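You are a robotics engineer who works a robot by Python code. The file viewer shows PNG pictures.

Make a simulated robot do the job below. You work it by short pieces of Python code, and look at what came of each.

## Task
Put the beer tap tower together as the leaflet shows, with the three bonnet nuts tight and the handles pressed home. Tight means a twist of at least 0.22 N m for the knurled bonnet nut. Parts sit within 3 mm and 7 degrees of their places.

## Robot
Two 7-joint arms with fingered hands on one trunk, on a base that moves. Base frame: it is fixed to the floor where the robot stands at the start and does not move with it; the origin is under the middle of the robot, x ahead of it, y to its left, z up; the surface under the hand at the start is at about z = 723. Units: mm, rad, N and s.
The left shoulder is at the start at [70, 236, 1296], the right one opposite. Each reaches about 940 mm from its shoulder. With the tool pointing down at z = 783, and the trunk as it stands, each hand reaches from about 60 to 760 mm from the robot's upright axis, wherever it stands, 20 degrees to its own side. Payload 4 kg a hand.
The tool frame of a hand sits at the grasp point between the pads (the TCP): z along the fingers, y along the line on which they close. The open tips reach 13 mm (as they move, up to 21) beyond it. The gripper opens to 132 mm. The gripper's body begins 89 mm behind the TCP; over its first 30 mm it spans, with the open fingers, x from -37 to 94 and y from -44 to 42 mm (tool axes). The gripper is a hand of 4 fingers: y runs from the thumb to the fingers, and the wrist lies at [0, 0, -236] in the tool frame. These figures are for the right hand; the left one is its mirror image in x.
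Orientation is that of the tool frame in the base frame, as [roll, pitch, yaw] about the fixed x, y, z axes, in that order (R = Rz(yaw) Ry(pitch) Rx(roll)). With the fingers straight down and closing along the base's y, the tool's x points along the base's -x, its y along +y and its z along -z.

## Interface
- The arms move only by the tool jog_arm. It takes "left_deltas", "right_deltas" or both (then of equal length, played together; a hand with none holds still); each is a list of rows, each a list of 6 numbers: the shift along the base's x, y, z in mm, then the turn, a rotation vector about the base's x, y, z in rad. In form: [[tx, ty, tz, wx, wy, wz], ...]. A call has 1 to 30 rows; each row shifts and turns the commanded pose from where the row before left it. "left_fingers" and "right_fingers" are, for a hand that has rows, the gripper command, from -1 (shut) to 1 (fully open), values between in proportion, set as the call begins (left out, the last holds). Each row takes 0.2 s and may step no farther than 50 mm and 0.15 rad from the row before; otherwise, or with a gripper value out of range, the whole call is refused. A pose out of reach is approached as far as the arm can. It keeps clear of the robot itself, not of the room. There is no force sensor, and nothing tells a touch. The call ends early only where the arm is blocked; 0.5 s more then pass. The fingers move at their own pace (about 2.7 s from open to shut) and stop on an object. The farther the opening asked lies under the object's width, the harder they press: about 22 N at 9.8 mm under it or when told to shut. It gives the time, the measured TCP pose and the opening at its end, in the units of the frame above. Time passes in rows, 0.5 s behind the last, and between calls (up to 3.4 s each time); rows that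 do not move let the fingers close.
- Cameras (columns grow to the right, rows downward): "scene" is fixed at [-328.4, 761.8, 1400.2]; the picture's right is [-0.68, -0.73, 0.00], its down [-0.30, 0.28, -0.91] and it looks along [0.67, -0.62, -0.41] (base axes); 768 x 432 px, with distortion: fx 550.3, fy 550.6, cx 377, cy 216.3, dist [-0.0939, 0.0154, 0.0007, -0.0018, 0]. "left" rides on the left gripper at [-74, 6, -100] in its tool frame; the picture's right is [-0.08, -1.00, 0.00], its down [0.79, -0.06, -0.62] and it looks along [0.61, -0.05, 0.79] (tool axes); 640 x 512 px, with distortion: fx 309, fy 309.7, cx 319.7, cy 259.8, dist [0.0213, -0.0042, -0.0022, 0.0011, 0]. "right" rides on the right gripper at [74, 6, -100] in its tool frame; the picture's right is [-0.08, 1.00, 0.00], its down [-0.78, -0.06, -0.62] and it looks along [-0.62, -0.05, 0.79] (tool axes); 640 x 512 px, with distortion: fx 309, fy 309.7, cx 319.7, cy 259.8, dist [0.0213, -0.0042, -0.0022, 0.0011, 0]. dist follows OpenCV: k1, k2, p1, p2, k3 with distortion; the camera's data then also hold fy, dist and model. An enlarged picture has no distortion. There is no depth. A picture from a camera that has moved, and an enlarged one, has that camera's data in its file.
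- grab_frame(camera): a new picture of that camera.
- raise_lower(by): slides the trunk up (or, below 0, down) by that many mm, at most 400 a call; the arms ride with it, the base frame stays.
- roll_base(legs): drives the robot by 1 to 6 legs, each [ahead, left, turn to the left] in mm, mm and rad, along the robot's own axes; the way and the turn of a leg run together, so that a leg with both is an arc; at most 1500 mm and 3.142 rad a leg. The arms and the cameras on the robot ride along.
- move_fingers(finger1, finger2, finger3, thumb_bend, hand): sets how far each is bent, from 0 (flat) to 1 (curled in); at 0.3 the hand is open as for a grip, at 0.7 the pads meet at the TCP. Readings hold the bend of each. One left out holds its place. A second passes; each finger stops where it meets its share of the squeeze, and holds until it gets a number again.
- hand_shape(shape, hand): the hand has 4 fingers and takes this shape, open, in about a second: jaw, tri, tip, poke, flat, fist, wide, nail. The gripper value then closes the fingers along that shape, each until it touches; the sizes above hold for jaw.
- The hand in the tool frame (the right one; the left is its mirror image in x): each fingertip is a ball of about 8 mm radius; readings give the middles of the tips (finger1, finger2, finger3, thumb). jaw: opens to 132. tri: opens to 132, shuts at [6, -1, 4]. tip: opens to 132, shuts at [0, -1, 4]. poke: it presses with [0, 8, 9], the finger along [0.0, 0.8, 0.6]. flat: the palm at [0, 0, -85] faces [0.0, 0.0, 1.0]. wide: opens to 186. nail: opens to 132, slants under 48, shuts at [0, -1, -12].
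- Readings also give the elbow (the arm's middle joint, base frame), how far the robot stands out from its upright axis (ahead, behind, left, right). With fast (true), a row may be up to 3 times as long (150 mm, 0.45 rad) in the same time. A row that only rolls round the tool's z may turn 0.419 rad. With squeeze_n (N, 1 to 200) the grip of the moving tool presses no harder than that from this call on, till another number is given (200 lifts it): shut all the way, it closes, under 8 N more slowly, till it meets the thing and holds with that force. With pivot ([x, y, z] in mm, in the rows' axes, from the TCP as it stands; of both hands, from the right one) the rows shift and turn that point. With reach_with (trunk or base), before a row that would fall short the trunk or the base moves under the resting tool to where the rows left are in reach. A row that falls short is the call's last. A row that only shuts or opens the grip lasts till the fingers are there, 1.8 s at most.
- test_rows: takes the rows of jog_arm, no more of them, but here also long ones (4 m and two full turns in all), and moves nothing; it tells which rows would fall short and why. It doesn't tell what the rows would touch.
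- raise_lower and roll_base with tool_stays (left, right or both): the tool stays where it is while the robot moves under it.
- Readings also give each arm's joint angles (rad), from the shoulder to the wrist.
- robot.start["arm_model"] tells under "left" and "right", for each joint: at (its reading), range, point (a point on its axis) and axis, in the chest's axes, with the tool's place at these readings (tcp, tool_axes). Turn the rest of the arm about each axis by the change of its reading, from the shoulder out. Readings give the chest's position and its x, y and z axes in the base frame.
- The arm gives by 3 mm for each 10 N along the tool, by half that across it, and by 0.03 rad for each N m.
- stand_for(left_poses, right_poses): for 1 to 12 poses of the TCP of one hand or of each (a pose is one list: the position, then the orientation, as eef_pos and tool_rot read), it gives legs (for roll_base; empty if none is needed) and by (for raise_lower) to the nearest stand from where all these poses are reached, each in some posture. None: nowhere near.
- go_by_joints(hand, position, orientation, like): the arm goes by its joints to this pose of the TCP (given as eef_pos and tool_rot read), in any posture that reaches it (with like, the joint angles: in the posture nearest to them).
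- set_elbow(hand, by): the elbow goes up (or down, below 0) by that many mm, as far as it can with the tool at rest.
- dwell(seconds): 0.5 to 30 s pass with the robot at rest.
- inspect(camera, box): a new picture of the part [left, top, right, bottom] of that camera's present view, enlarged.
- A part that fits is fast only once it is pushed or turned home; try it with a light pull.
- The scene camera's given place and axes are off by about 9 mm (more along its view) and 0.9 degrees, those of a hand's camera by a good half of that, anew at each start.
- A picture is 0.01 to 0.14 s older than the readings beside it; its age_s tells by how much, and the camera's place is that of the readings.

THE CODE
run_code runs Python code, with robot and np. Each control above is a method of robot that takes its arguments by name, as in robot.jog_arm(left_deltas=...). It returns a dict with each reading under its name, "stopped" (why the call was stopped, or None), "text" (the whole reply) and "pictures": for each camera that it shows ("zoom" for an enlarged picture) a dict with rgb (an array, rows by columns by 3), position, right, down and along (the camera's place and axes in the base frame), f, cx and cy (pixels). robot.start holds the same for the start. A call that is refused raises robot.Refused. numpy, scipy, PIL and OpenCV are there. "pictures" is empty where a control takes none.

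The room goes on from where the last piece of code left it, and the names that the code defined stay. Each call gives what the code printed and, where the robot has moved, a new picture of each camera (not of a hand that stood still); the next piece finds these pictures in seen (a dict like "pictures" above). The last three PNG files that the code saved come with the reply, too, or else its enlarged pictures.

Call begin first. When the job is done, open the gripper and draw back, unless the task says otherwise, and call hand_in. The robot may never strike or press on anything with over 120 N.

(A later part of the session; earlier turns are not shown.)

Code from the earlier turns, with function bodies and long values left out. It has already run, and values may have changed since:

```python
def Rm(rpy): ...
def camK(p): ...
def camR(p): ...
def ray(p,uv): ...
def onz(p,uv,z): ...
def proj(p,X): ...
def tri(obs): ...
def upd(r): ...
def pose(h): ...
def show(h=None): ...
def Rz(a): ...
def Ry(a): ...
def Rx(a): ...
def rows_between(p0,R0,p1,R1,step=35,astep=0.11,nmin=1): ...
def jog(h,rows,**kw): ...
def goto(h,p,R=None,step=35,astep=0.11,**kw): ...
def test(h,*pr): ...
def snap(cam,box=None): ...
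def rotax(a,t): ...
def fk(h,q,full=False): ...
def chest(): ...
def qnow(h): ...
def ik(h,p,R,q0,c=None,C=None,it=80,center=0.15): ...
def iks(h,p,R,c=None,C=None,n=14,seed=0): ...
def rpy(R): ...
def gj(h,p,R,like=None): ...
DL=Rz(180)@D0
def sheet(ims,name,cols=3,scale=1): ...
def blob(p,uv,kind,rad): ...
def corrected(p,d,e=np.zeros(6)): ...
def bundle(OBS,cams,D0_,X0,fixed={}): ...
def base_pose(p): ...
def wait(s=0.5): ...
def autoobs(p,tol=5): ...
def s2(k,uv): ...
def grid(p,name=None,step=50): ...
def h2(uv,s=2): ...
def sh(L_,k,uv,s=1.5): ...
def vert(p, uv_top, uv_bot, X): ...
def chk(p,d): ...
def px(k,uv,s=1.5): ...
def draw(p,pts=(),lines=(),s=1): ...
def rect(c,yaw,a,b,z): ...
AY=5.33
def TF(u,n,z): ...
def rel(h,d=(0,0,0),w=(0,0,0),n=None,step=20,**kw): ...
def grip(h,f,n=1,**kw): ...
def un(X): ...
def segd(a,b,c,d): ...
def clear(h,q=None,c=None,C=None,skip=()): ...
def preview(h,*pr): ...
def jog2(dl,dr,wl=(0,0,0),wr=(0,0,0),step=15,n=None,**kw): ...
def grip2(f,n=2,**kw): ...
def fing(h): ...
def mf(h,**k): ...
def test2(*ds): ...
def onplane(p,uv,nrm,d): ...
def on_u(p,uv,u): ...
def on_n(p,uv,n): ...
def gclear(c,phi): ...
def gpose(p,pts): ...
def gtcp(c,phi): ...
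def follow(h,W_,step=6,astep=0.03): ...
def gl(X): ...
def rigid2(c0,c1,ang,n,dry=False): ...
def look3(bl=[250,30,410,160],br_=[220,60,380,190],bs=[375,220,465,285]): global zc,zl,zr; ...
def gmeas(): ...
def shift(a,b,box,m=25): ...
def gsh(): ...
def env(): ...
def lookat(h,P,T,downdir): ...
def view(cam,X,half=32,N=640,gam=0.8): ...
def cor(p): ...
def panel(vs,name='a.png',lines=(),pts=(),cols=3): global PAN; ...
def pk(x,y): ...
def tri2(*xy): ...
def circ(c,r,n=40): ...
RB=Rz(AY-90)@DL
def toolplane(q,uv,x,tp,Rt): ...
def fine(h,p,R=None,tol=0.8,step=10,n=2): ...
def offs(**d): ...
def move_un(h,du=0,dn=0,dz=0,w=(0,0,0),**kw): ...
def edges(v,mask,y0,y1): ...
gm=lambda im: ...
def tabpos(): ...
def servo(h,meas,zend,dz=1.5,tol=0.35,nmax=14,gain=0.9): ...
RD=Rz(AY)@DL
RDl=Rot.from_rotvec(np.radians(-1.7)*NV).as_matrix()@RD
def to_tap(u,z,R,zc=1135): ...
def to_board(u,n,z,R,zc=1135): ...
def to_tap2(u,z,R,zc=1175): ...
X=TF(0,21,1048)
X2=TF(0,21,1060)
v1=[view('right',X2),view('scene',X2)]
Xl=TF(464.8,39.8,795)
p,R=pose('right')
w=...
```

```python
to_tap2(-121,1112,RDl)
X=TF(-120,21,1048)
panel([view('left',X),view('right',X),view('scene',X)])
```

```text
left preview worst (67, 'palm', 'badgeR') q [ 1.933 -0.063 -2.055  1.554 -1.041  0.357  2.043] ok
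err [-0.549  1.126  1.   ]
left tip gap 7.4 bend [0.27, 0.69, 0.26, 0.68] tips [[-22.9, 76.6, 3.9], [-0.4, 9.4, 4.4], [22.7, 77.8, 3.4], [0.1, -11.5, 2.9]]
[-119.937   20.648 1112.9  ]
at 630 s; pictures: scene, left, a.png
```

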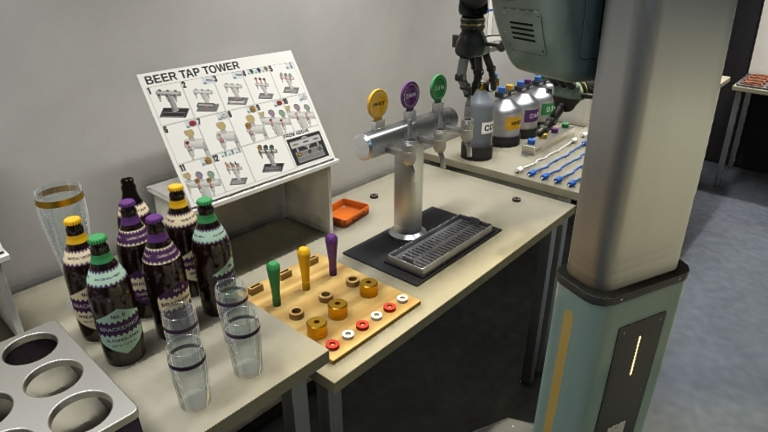

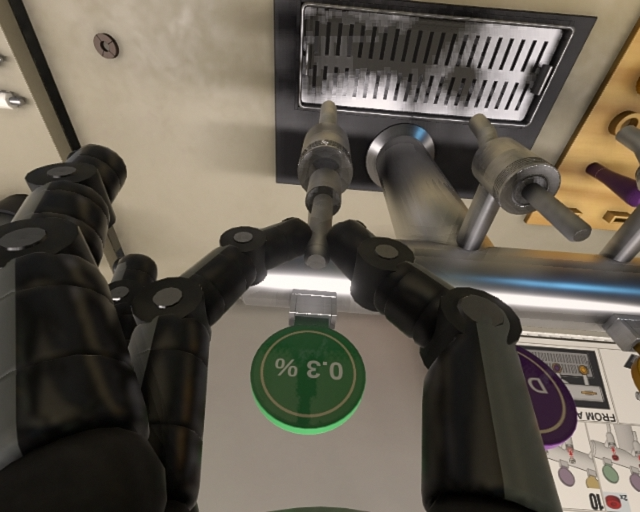

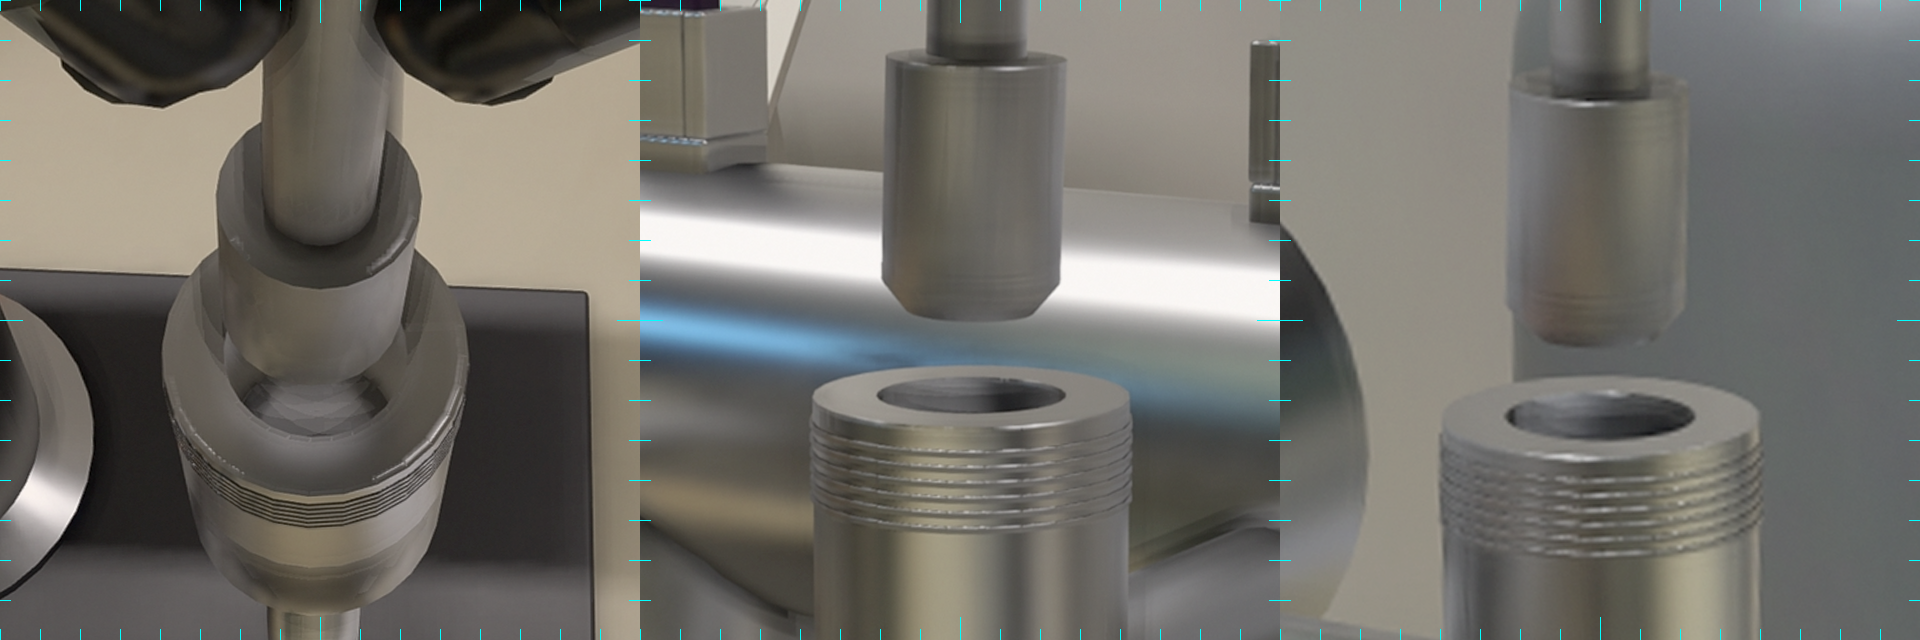

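```python
s=offs(left=-2,right=0,scene=-5)
move_un('left',-s[0],-s[1],-10,n=8); wait()
print(un(pose('left')[0]))
panel([view('left',X),view('right',X),view('scene',X)])
```

```text
offset u,n [0.249 0.416] res [-0.029  0.025  0.015]
[-122.292   21.131 1103.4  ]
at 633 s; pictures: scene, left, a.png
```

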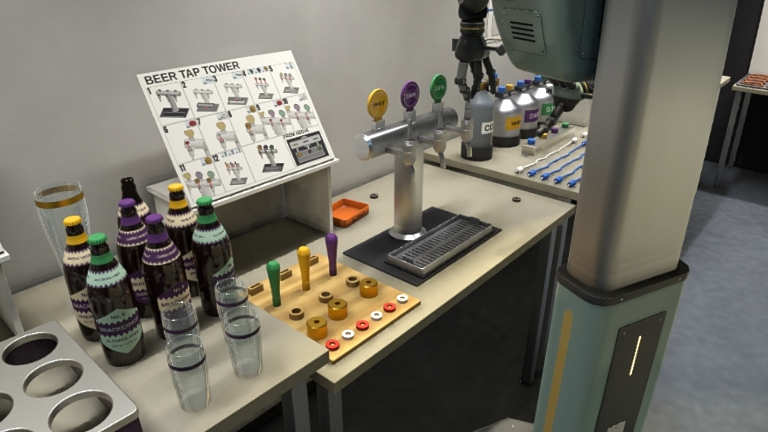

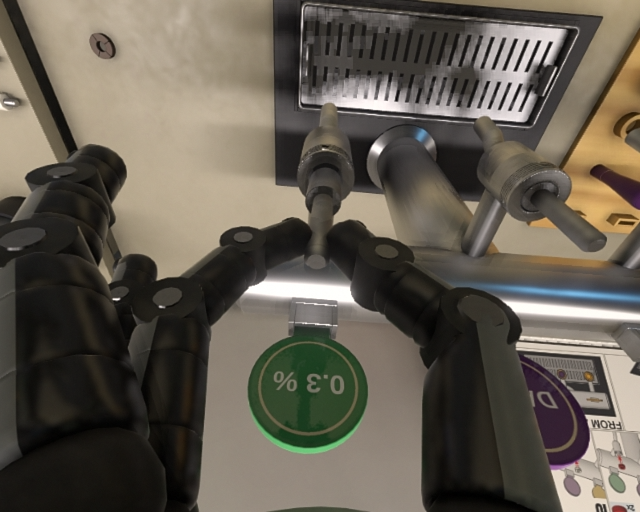

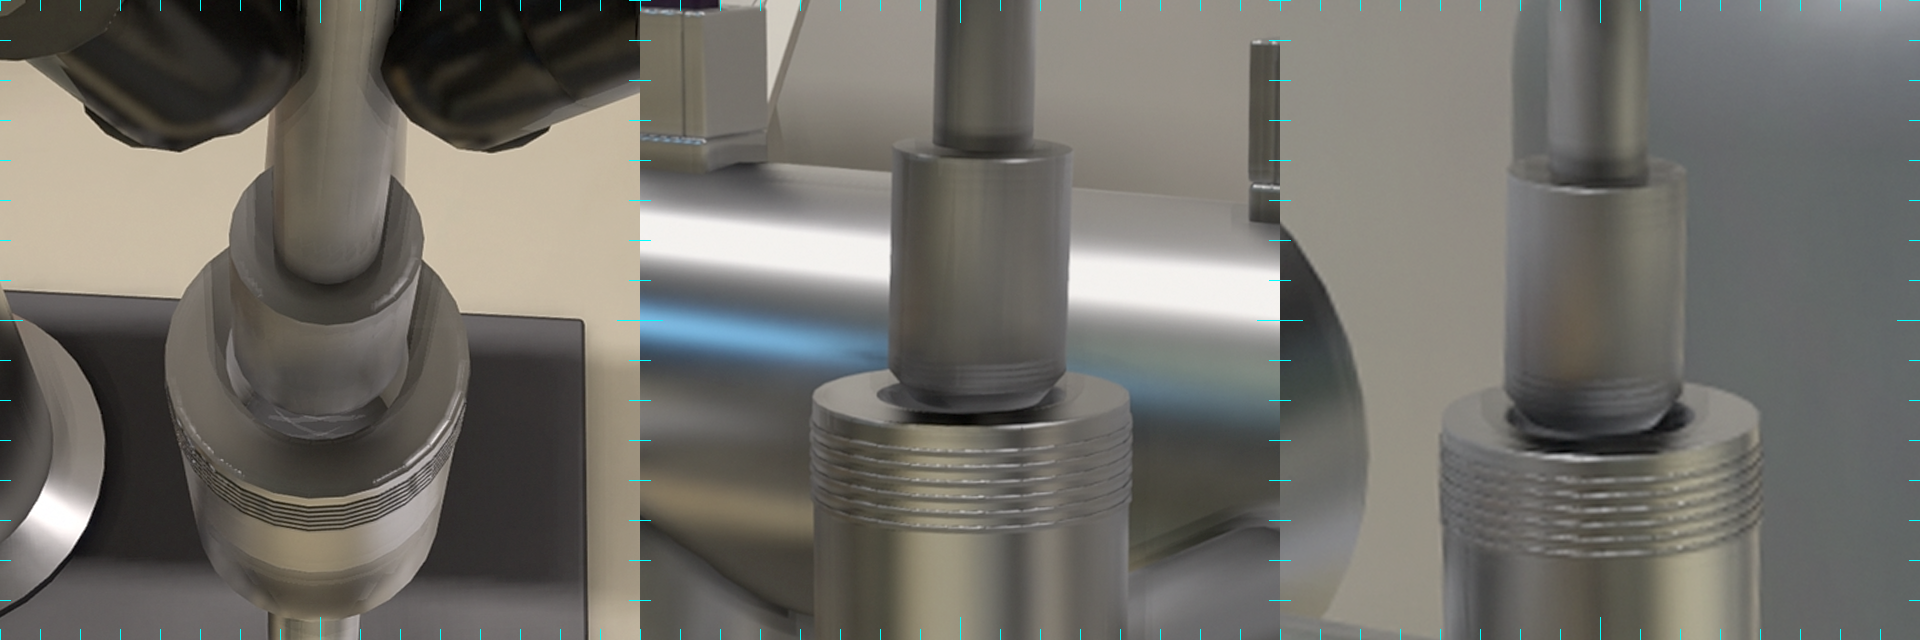

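```python
s=offs(left=2,right=7,scene=-7)
move_un('left',-s[0],-s[1],-3,n=3); move_un('left',0,0,-21.5,n=14); wait()
print(un(pose('left')[0]));fing('left')
X2=TF(-120,21,1060)
panel([view('left',X),view('right',X2),view('scene',X2)])
```

```text
offset u,n [-0.174  0.953] res [ 0.028 -0.024 -0.014]
[-122.609   21.303 1080.7  ]
left tip gap 7.4 bend [0.27, 0.69, 0.26, 0.68] tips [[-22.9, 76.6, 3.9], [-0.4, 9.4, 4.4], [22.7, 77.8, 3.4], [0.1, -11.5, 2.9]]
at 637 s; pictures: scene, left, a.png
```

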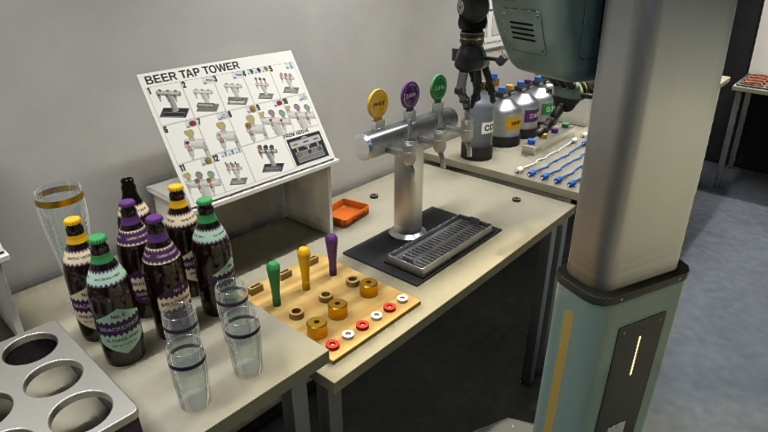

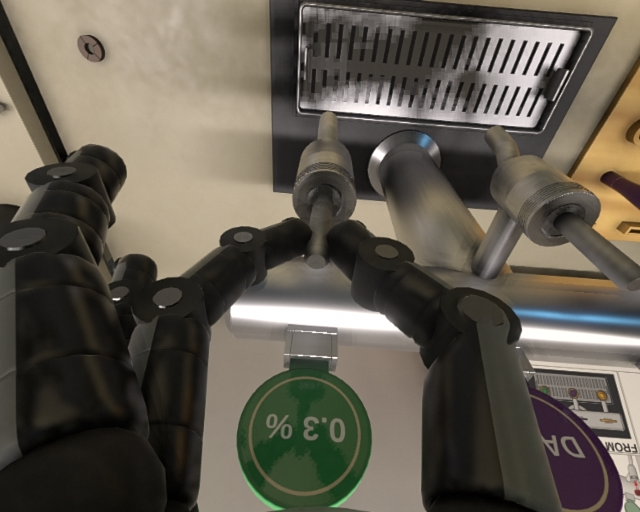

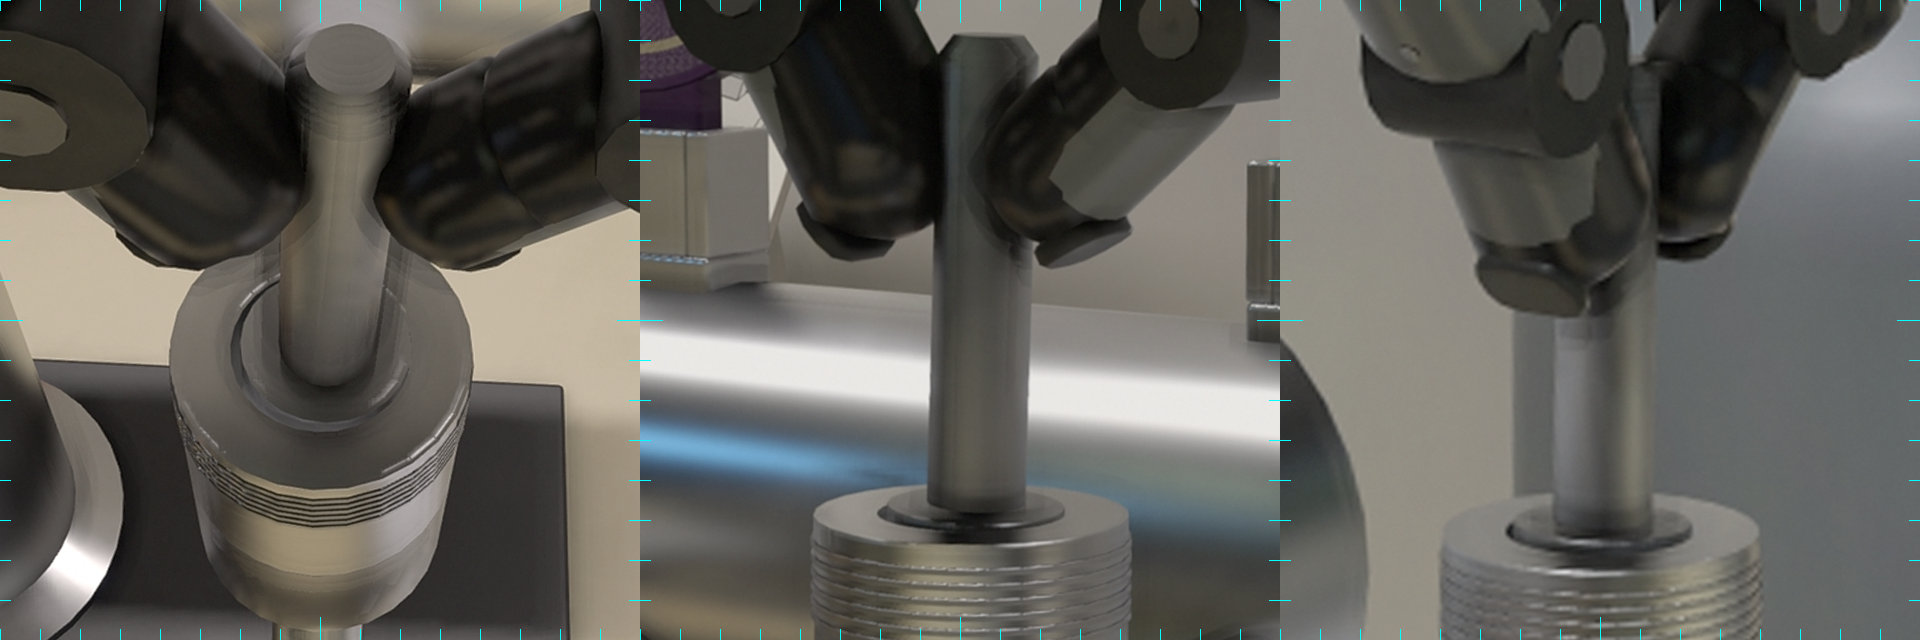

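```python
move_un('left',1.2,0,-1.5,n=2)
grip('left',-0.8,2);grip('left',-0.6,2)
move_un('left',0,0,55,n=4); wait()
panel([view('left',X),view('right',X2),view('scene',X2)])
```

```text
left gap 11.1 bend [0.27, 0.67, 0.26, 0.67] tips [[-22.9, 76.6, 3.9], [-0.5, 13.7, 5.1], [22.7, 77.8, 3.4], [0.7, -14.3, 3.1]] pos [513.8, -344.4, 1077.3]
left gap 26.6 bend [0.02, 0.62, 0.02, 0.62] tips [[-22.3, 102.9, -11.0], [-0.1, 21.6, 5.0], [23.2, 101.6, -10.8], [0.2, -22.5, 2.8]] pos [513.8, -344.5, 1077.5]
at 642 s; pictures: scene, left, a.png
```

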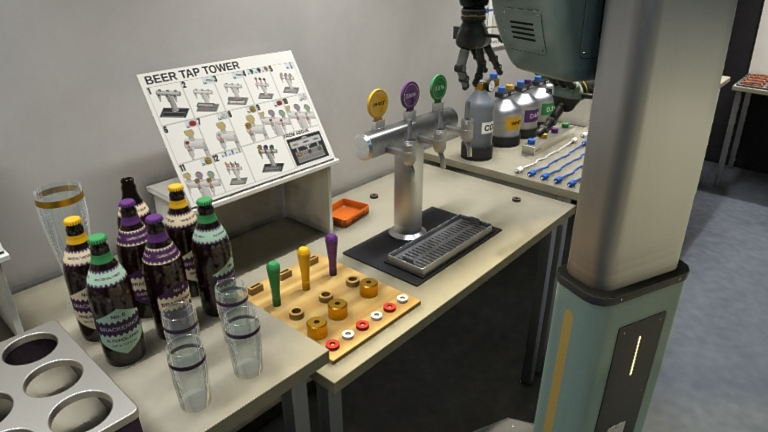

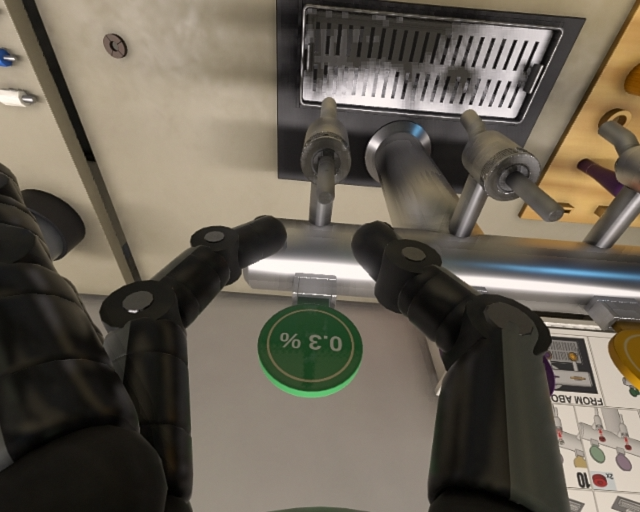

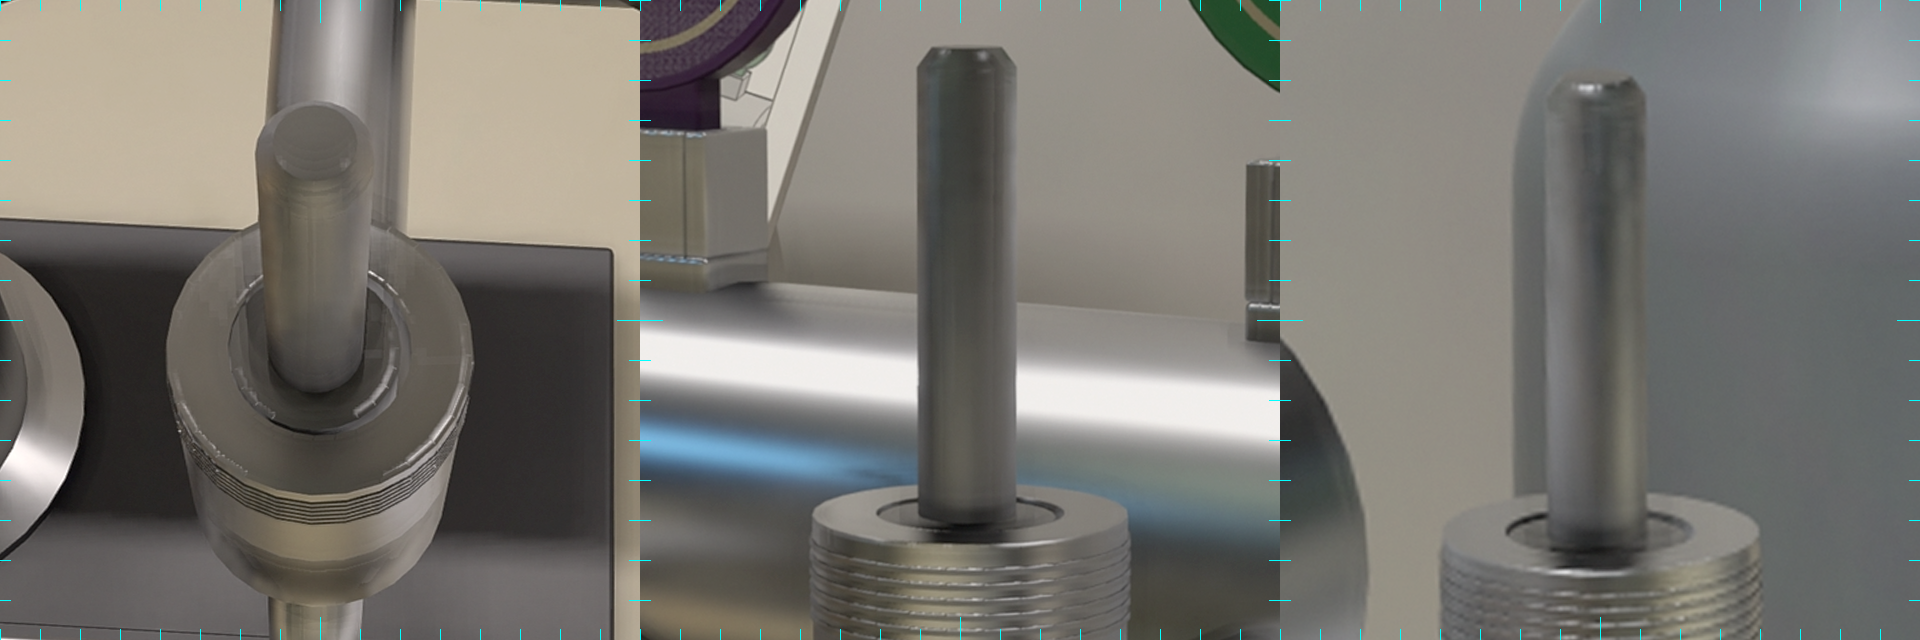

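```python
ok=to_board(316,-90,800,RB,zc=1140)
r=robot.hand_shape(shape='nail',hand='left');upd(r)
grip('left',-0.42,3)
Xw=TF(316,-90,735)
panel([view('left',Xw,25),view('right',Xw,25),view('scene',Xw,25)])
```

```text
left preview worst (84, 'palm', 'badgeL') q [ 0.776  1.079 -1.937  2.027 -0.615 -0.736 -0.528] ok
err [ 0.865  2.927 -0.2  ]
[318.715 -88.677 800.2  ]
left gap 38.2 bend [0.01, 0.63, 0.0, 0.46] tips [[-23.3, 101.9, -11.7], [-0.5, 26.7, -11.1], [23.2, 102.4, -11.8], [-0.1, -28.4, -11.5]] pos [365.1, 82.6, 800.2]
at 655 s; pictures: scene, left, a.png
```

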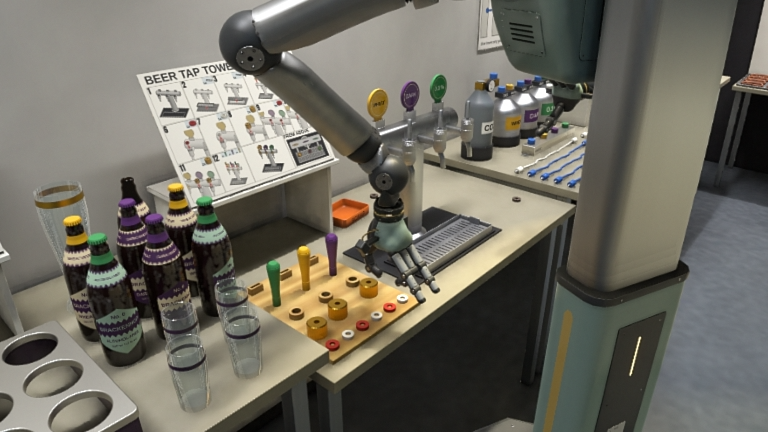

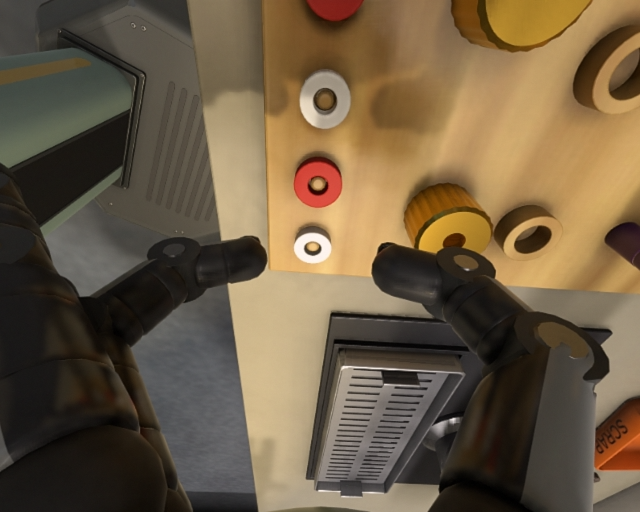

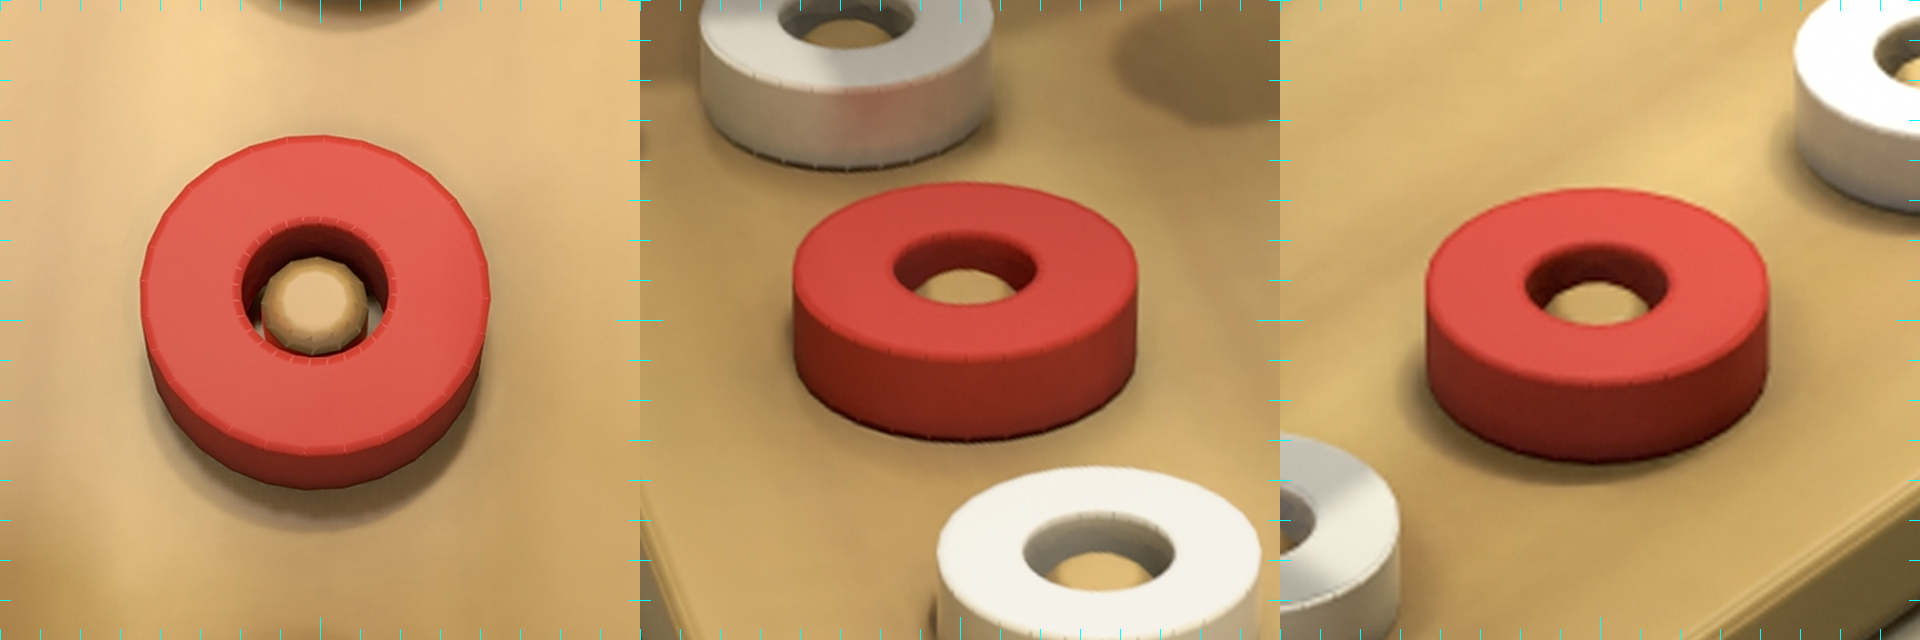

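```python
fine('left',TF(316,-91,745),RB)
Xw=TF(316,-90,745)
panel([view('left',Xw,40),view('right',Xw,40),view('scene',Xw,40)])
```

```text
left err [ 1.26  -1.581  1.4  ] [ 0.396  0.071 -0.128]
left at [315.977 -90.54  744.7  ]
at 659 s; pictures: scene, left, a.png
```

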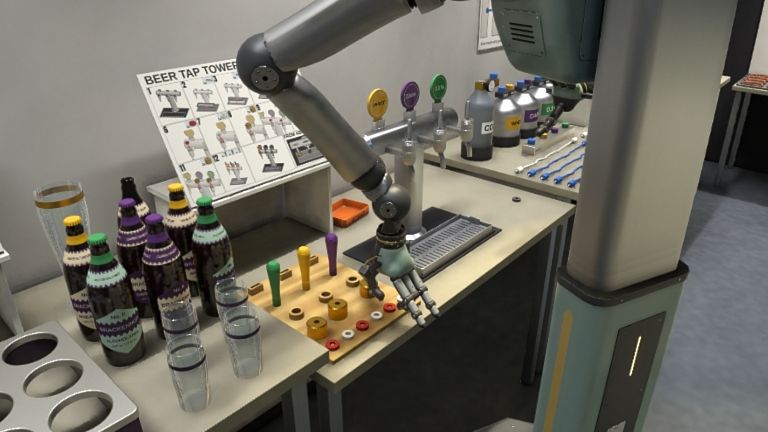

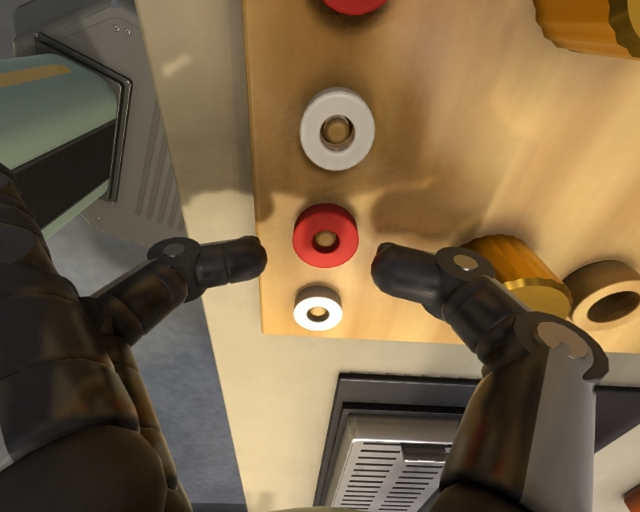

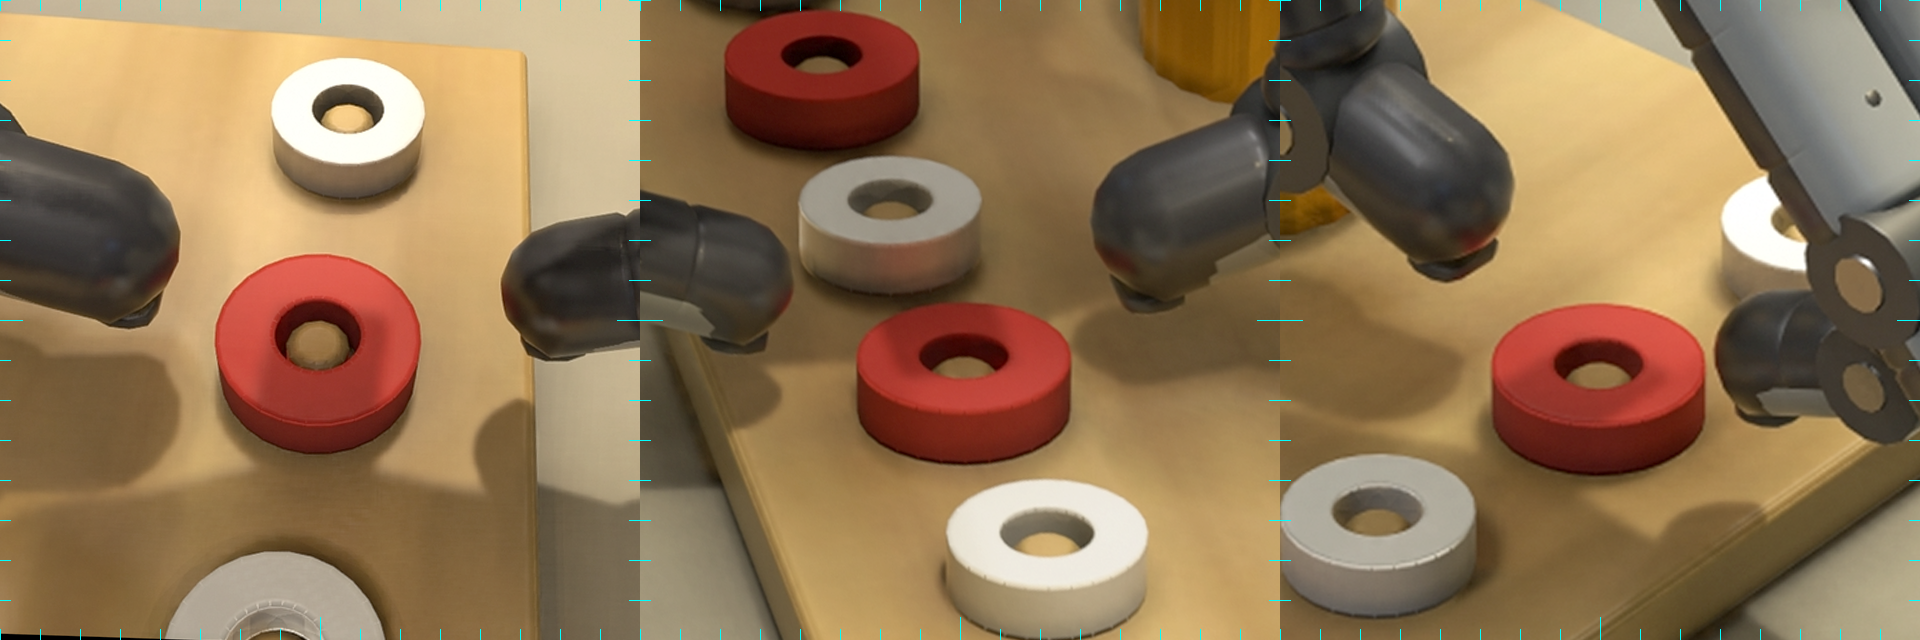

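```python
def RW(a): return Rz(AY-a)@DL
def over(u,n,z,R,yc=-0.85): return TF(u,n,z)-R[:,1]*yc
R=RW(55)
goto('left',over(316,-90,752,R),R)
grip('left',-0.45,2)
fine('left',over(316,-90,734.5,R),R)
Xw=TF(316,-90,738)
panel([view('left',Xw,40),view('right',Xw,40),view('scene',Xw,40)])
```

```text
left err [-0.887 -0.023 -0.3  ] [ 0.083 -0.275 -0.177]
left gap 36.9 bend [0.01, 0.63, 0.0, 0.46] tips [[-23.3, 101.9, -11.7], [-0.2, 26.2, -11.2], [23.2, 102.4, -11.8], [-0.1, -28.1, -11.8]] pos [363.2, 79.9, 751.2]
left err [-0.787 -0.823 -1.   ] [-0.332  0.213  0.166]
left at [315.233 -90.107 735.6  ]
at 665 s; pictures: scene, left, a.png
```

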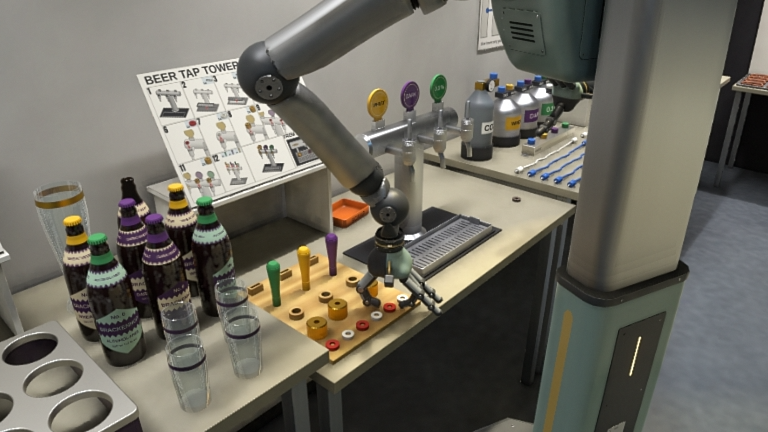

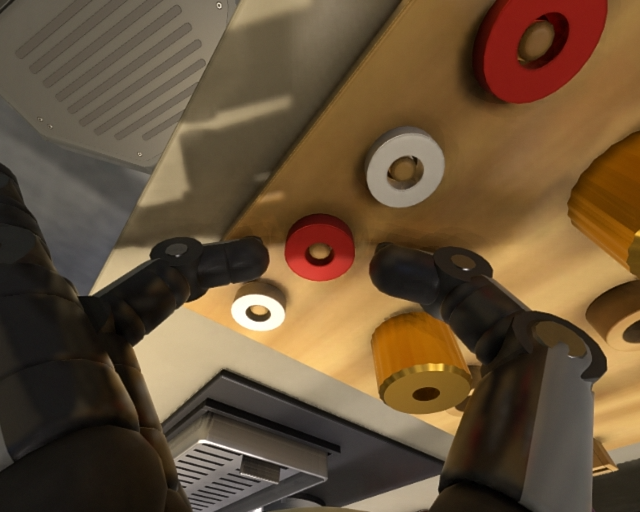

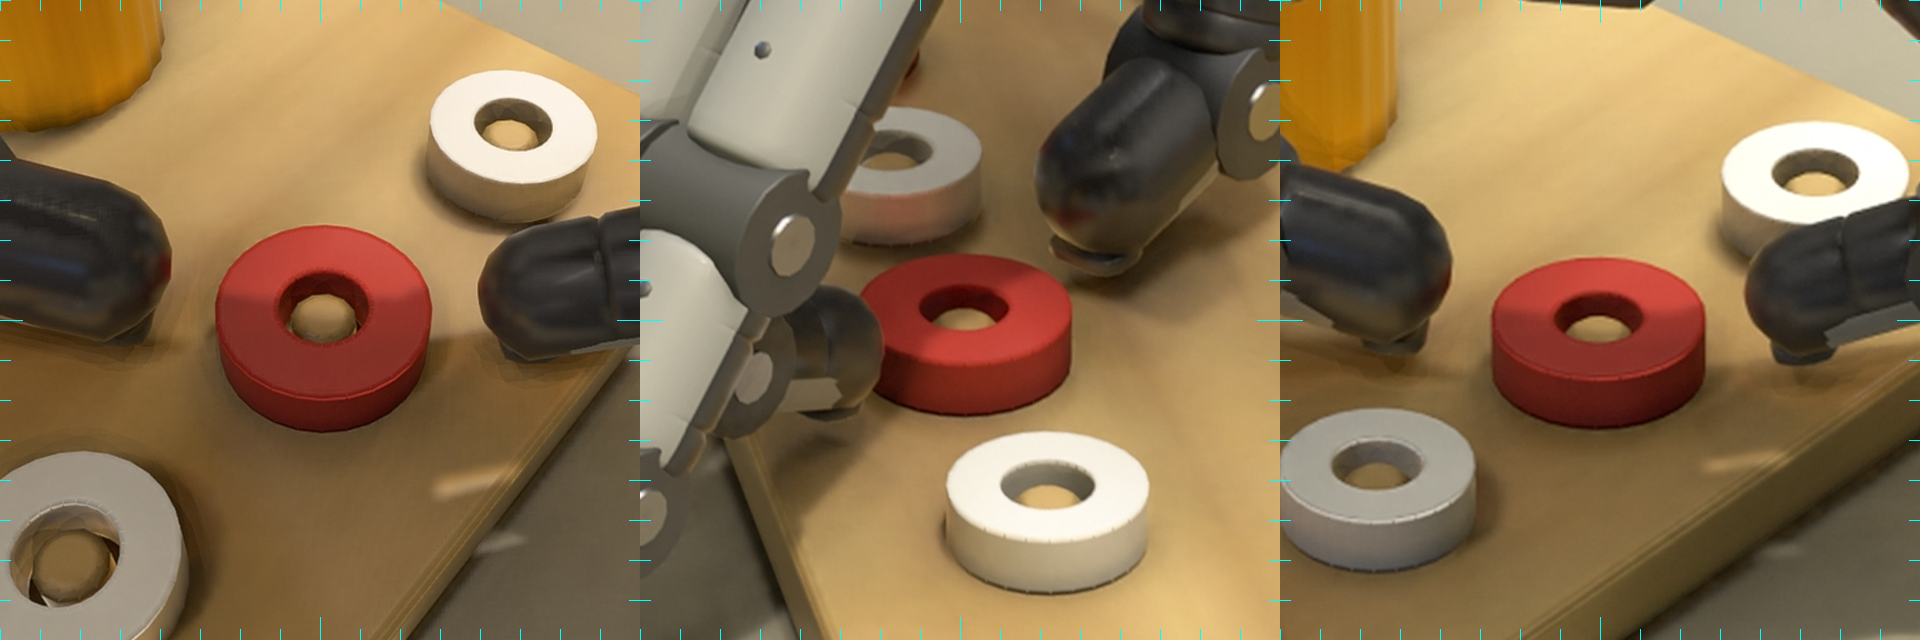

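```python
for i in range(6):
    r=move_un('left',0,0,-1,n=1)
    print(np.round(un(pose('left')[0]),1),r['left_fingertips'][1],r['left_fingertips'][3])
panel([view('left',Xw,25),view('right',Xw,25),view('scene',Xw,25)])
```

```text
[315.4 -90.  735.2] [-0.2, 26.2, -11.2] [-0.1, -28.1, -11.8]
[316.8 -89.7 733.9] [-0.2, 26.2, -11.2] [-0.1, -28.1, -11.8]
[315.3 -89.6 732.5] [-0.2, 26.2, -11.2] [-0.1, -28.1, -11.8]
[315.5 -89.6 732.1] [-0.2, 26.2, -11.2] [-0.1, -28.1, -11.8]
[316.4 -89.4 729.7] [-0.2, 26.2, -11.2] [-0.1, -28.1, -11.8]
[316.5 -89.5 729.5] [-0.2, 26.2, -11.2] [-0.1, -28.1, -11.8]
at 667 s; pictures: scene, left, a.png
```

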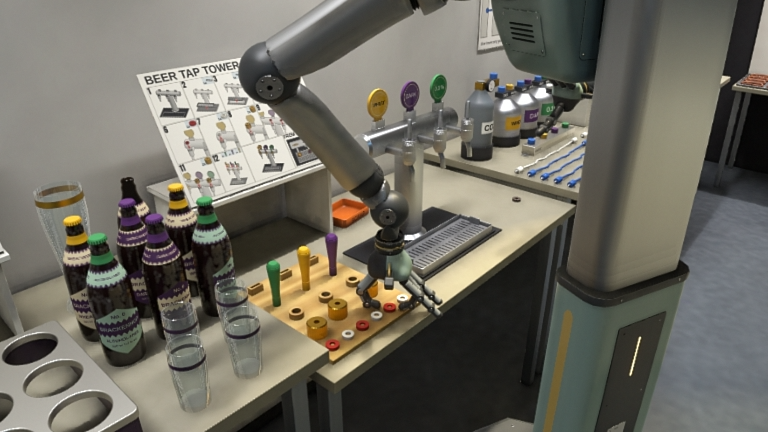

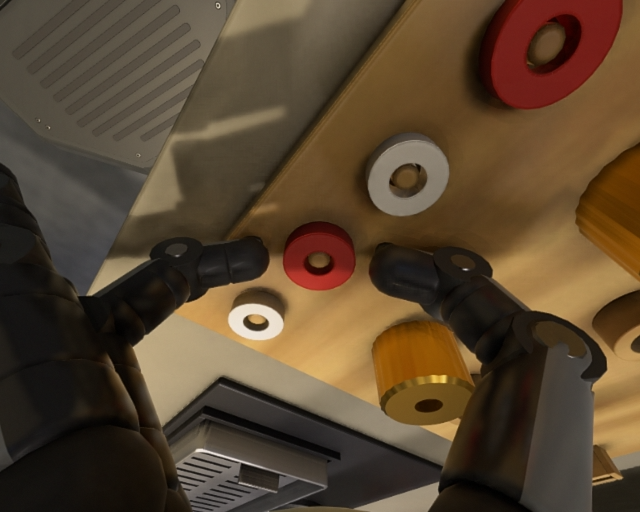

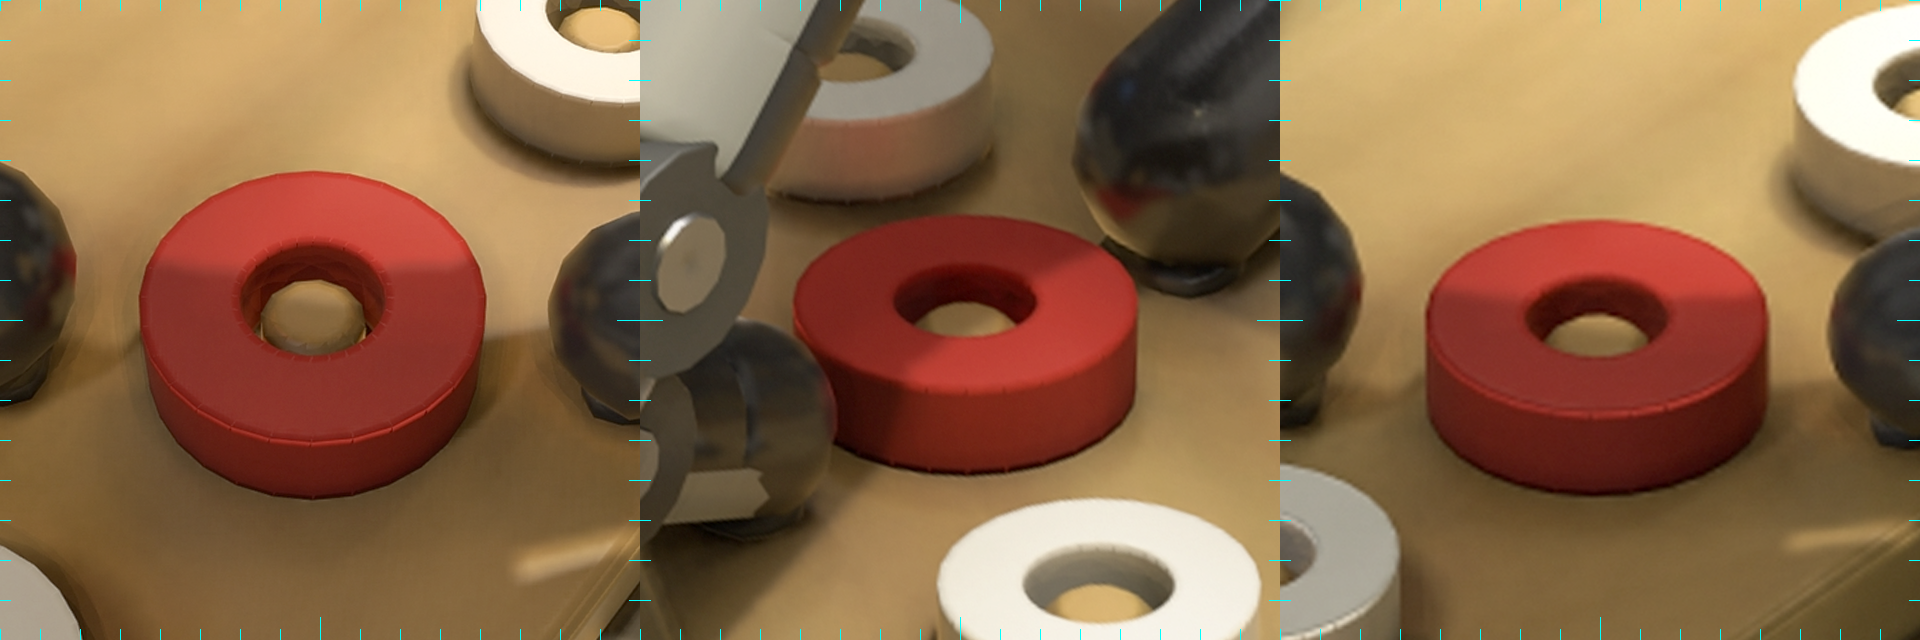

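```python
def thumb_y(v):
    g=v['rgb'].astype(float).sum(2)
    col=g[100:330,0:20].mean(1); k=np.argmax(col<300); 
    col2=g[150:380,620:640].mean(1); k2=np.argmax(col2<300)
    return (k+100)/v['s'],(k2+150)/v['s']
print(thumb_y(view('scene',Xw,25)))
for i in range(3):
    r=move_un('left',0,0,-1,n=1)
    print(np.round(un(pose('left')[0]),1),r['left_fingertips'][1],r['left_fingertips'][3],thumb_y(view('scene',Xw,25)))
panel([view('left',Xw,25),view('right',Xw,25),view('scene',Xw,25)])
```

```text
(np.float64(13.90625), np.float64(15.390625))
[315.6 -90.2 729.2] [-0.2, 26.2, -11.2] [0.4, -27.9, -12.4] (np.float64(13.75), np.float64(15.703125))
[315.6 -90.2 729.1] [-0.2, 26.2, -11.2] [0.4, -27.9, -12.4] (np.float64(13.90625), np.float64(15.78125))
[315.6 -90.2 729. ] [-0.2, 26.2, -11.2] [0.4, -27.9, -12.4] (np.float64(13.90625), np.float64(15.859375))
at 669 s; pictures: scene, a.png
```

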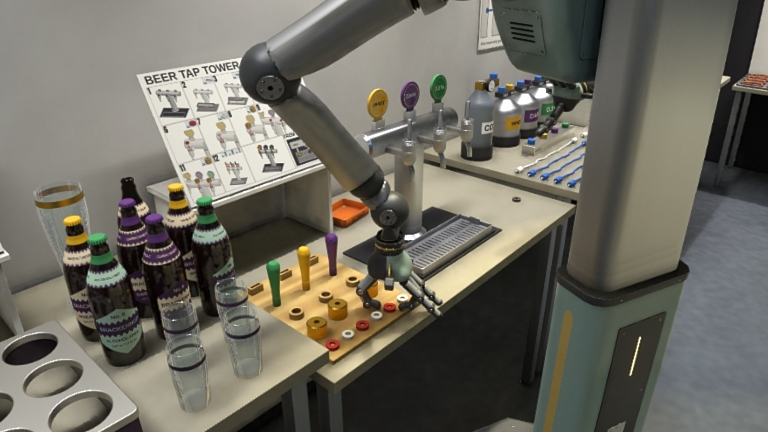

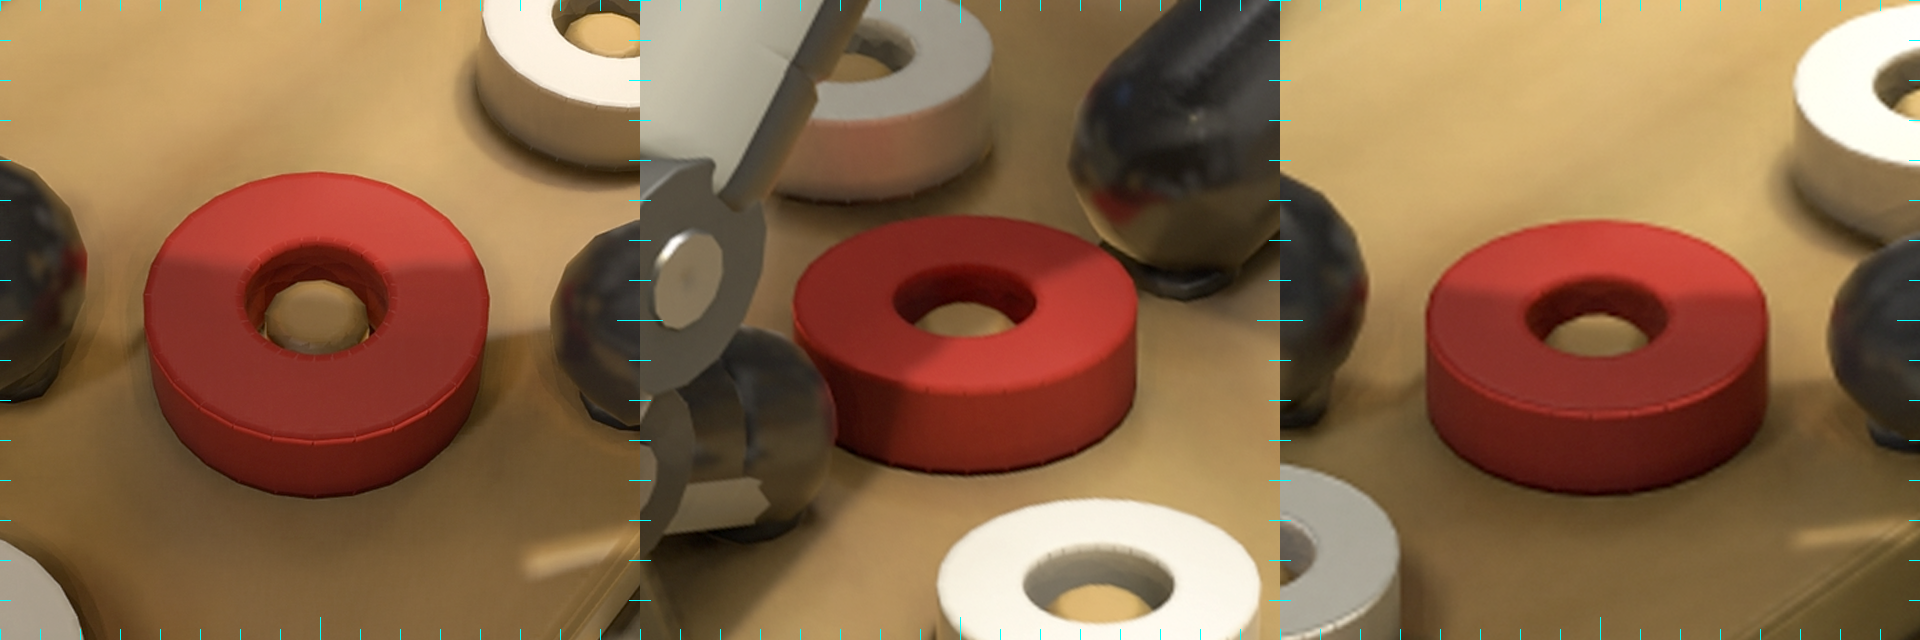

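```python
move_un('left',0,0,2,n=1)
grip('left',-1,1,squeeze_n=5);wait(1.0);fing('left');print(un(pose('left')[0]))
panel([view('left',Xw,25),view('right',Xw,25),view('scene',Xw,25)])
```

```text
left gap 27.0 bend [0.01, 0.69, 0.0, 0.52] tips [[-23.3, 101.9, -11.7], [-0.1, 20.3, -10.7], [23.2, 102.4, -11.8], [-0.8, -23.6, -12.5]] pos [365.6, 80.6, 728.6]
left nail gap 22.2 bend [0.13, 0.71, 0.14, 0.5] tips [[-23.0, 90.9, -2.9], [0.5, 17.4, -11.5], [22.5, 88.6, -1.1], [0.3, -22.3, -12.8]]
[315.523 -89.98  726.9  ]
at 671 s; pictures: scene, left, a.png
```

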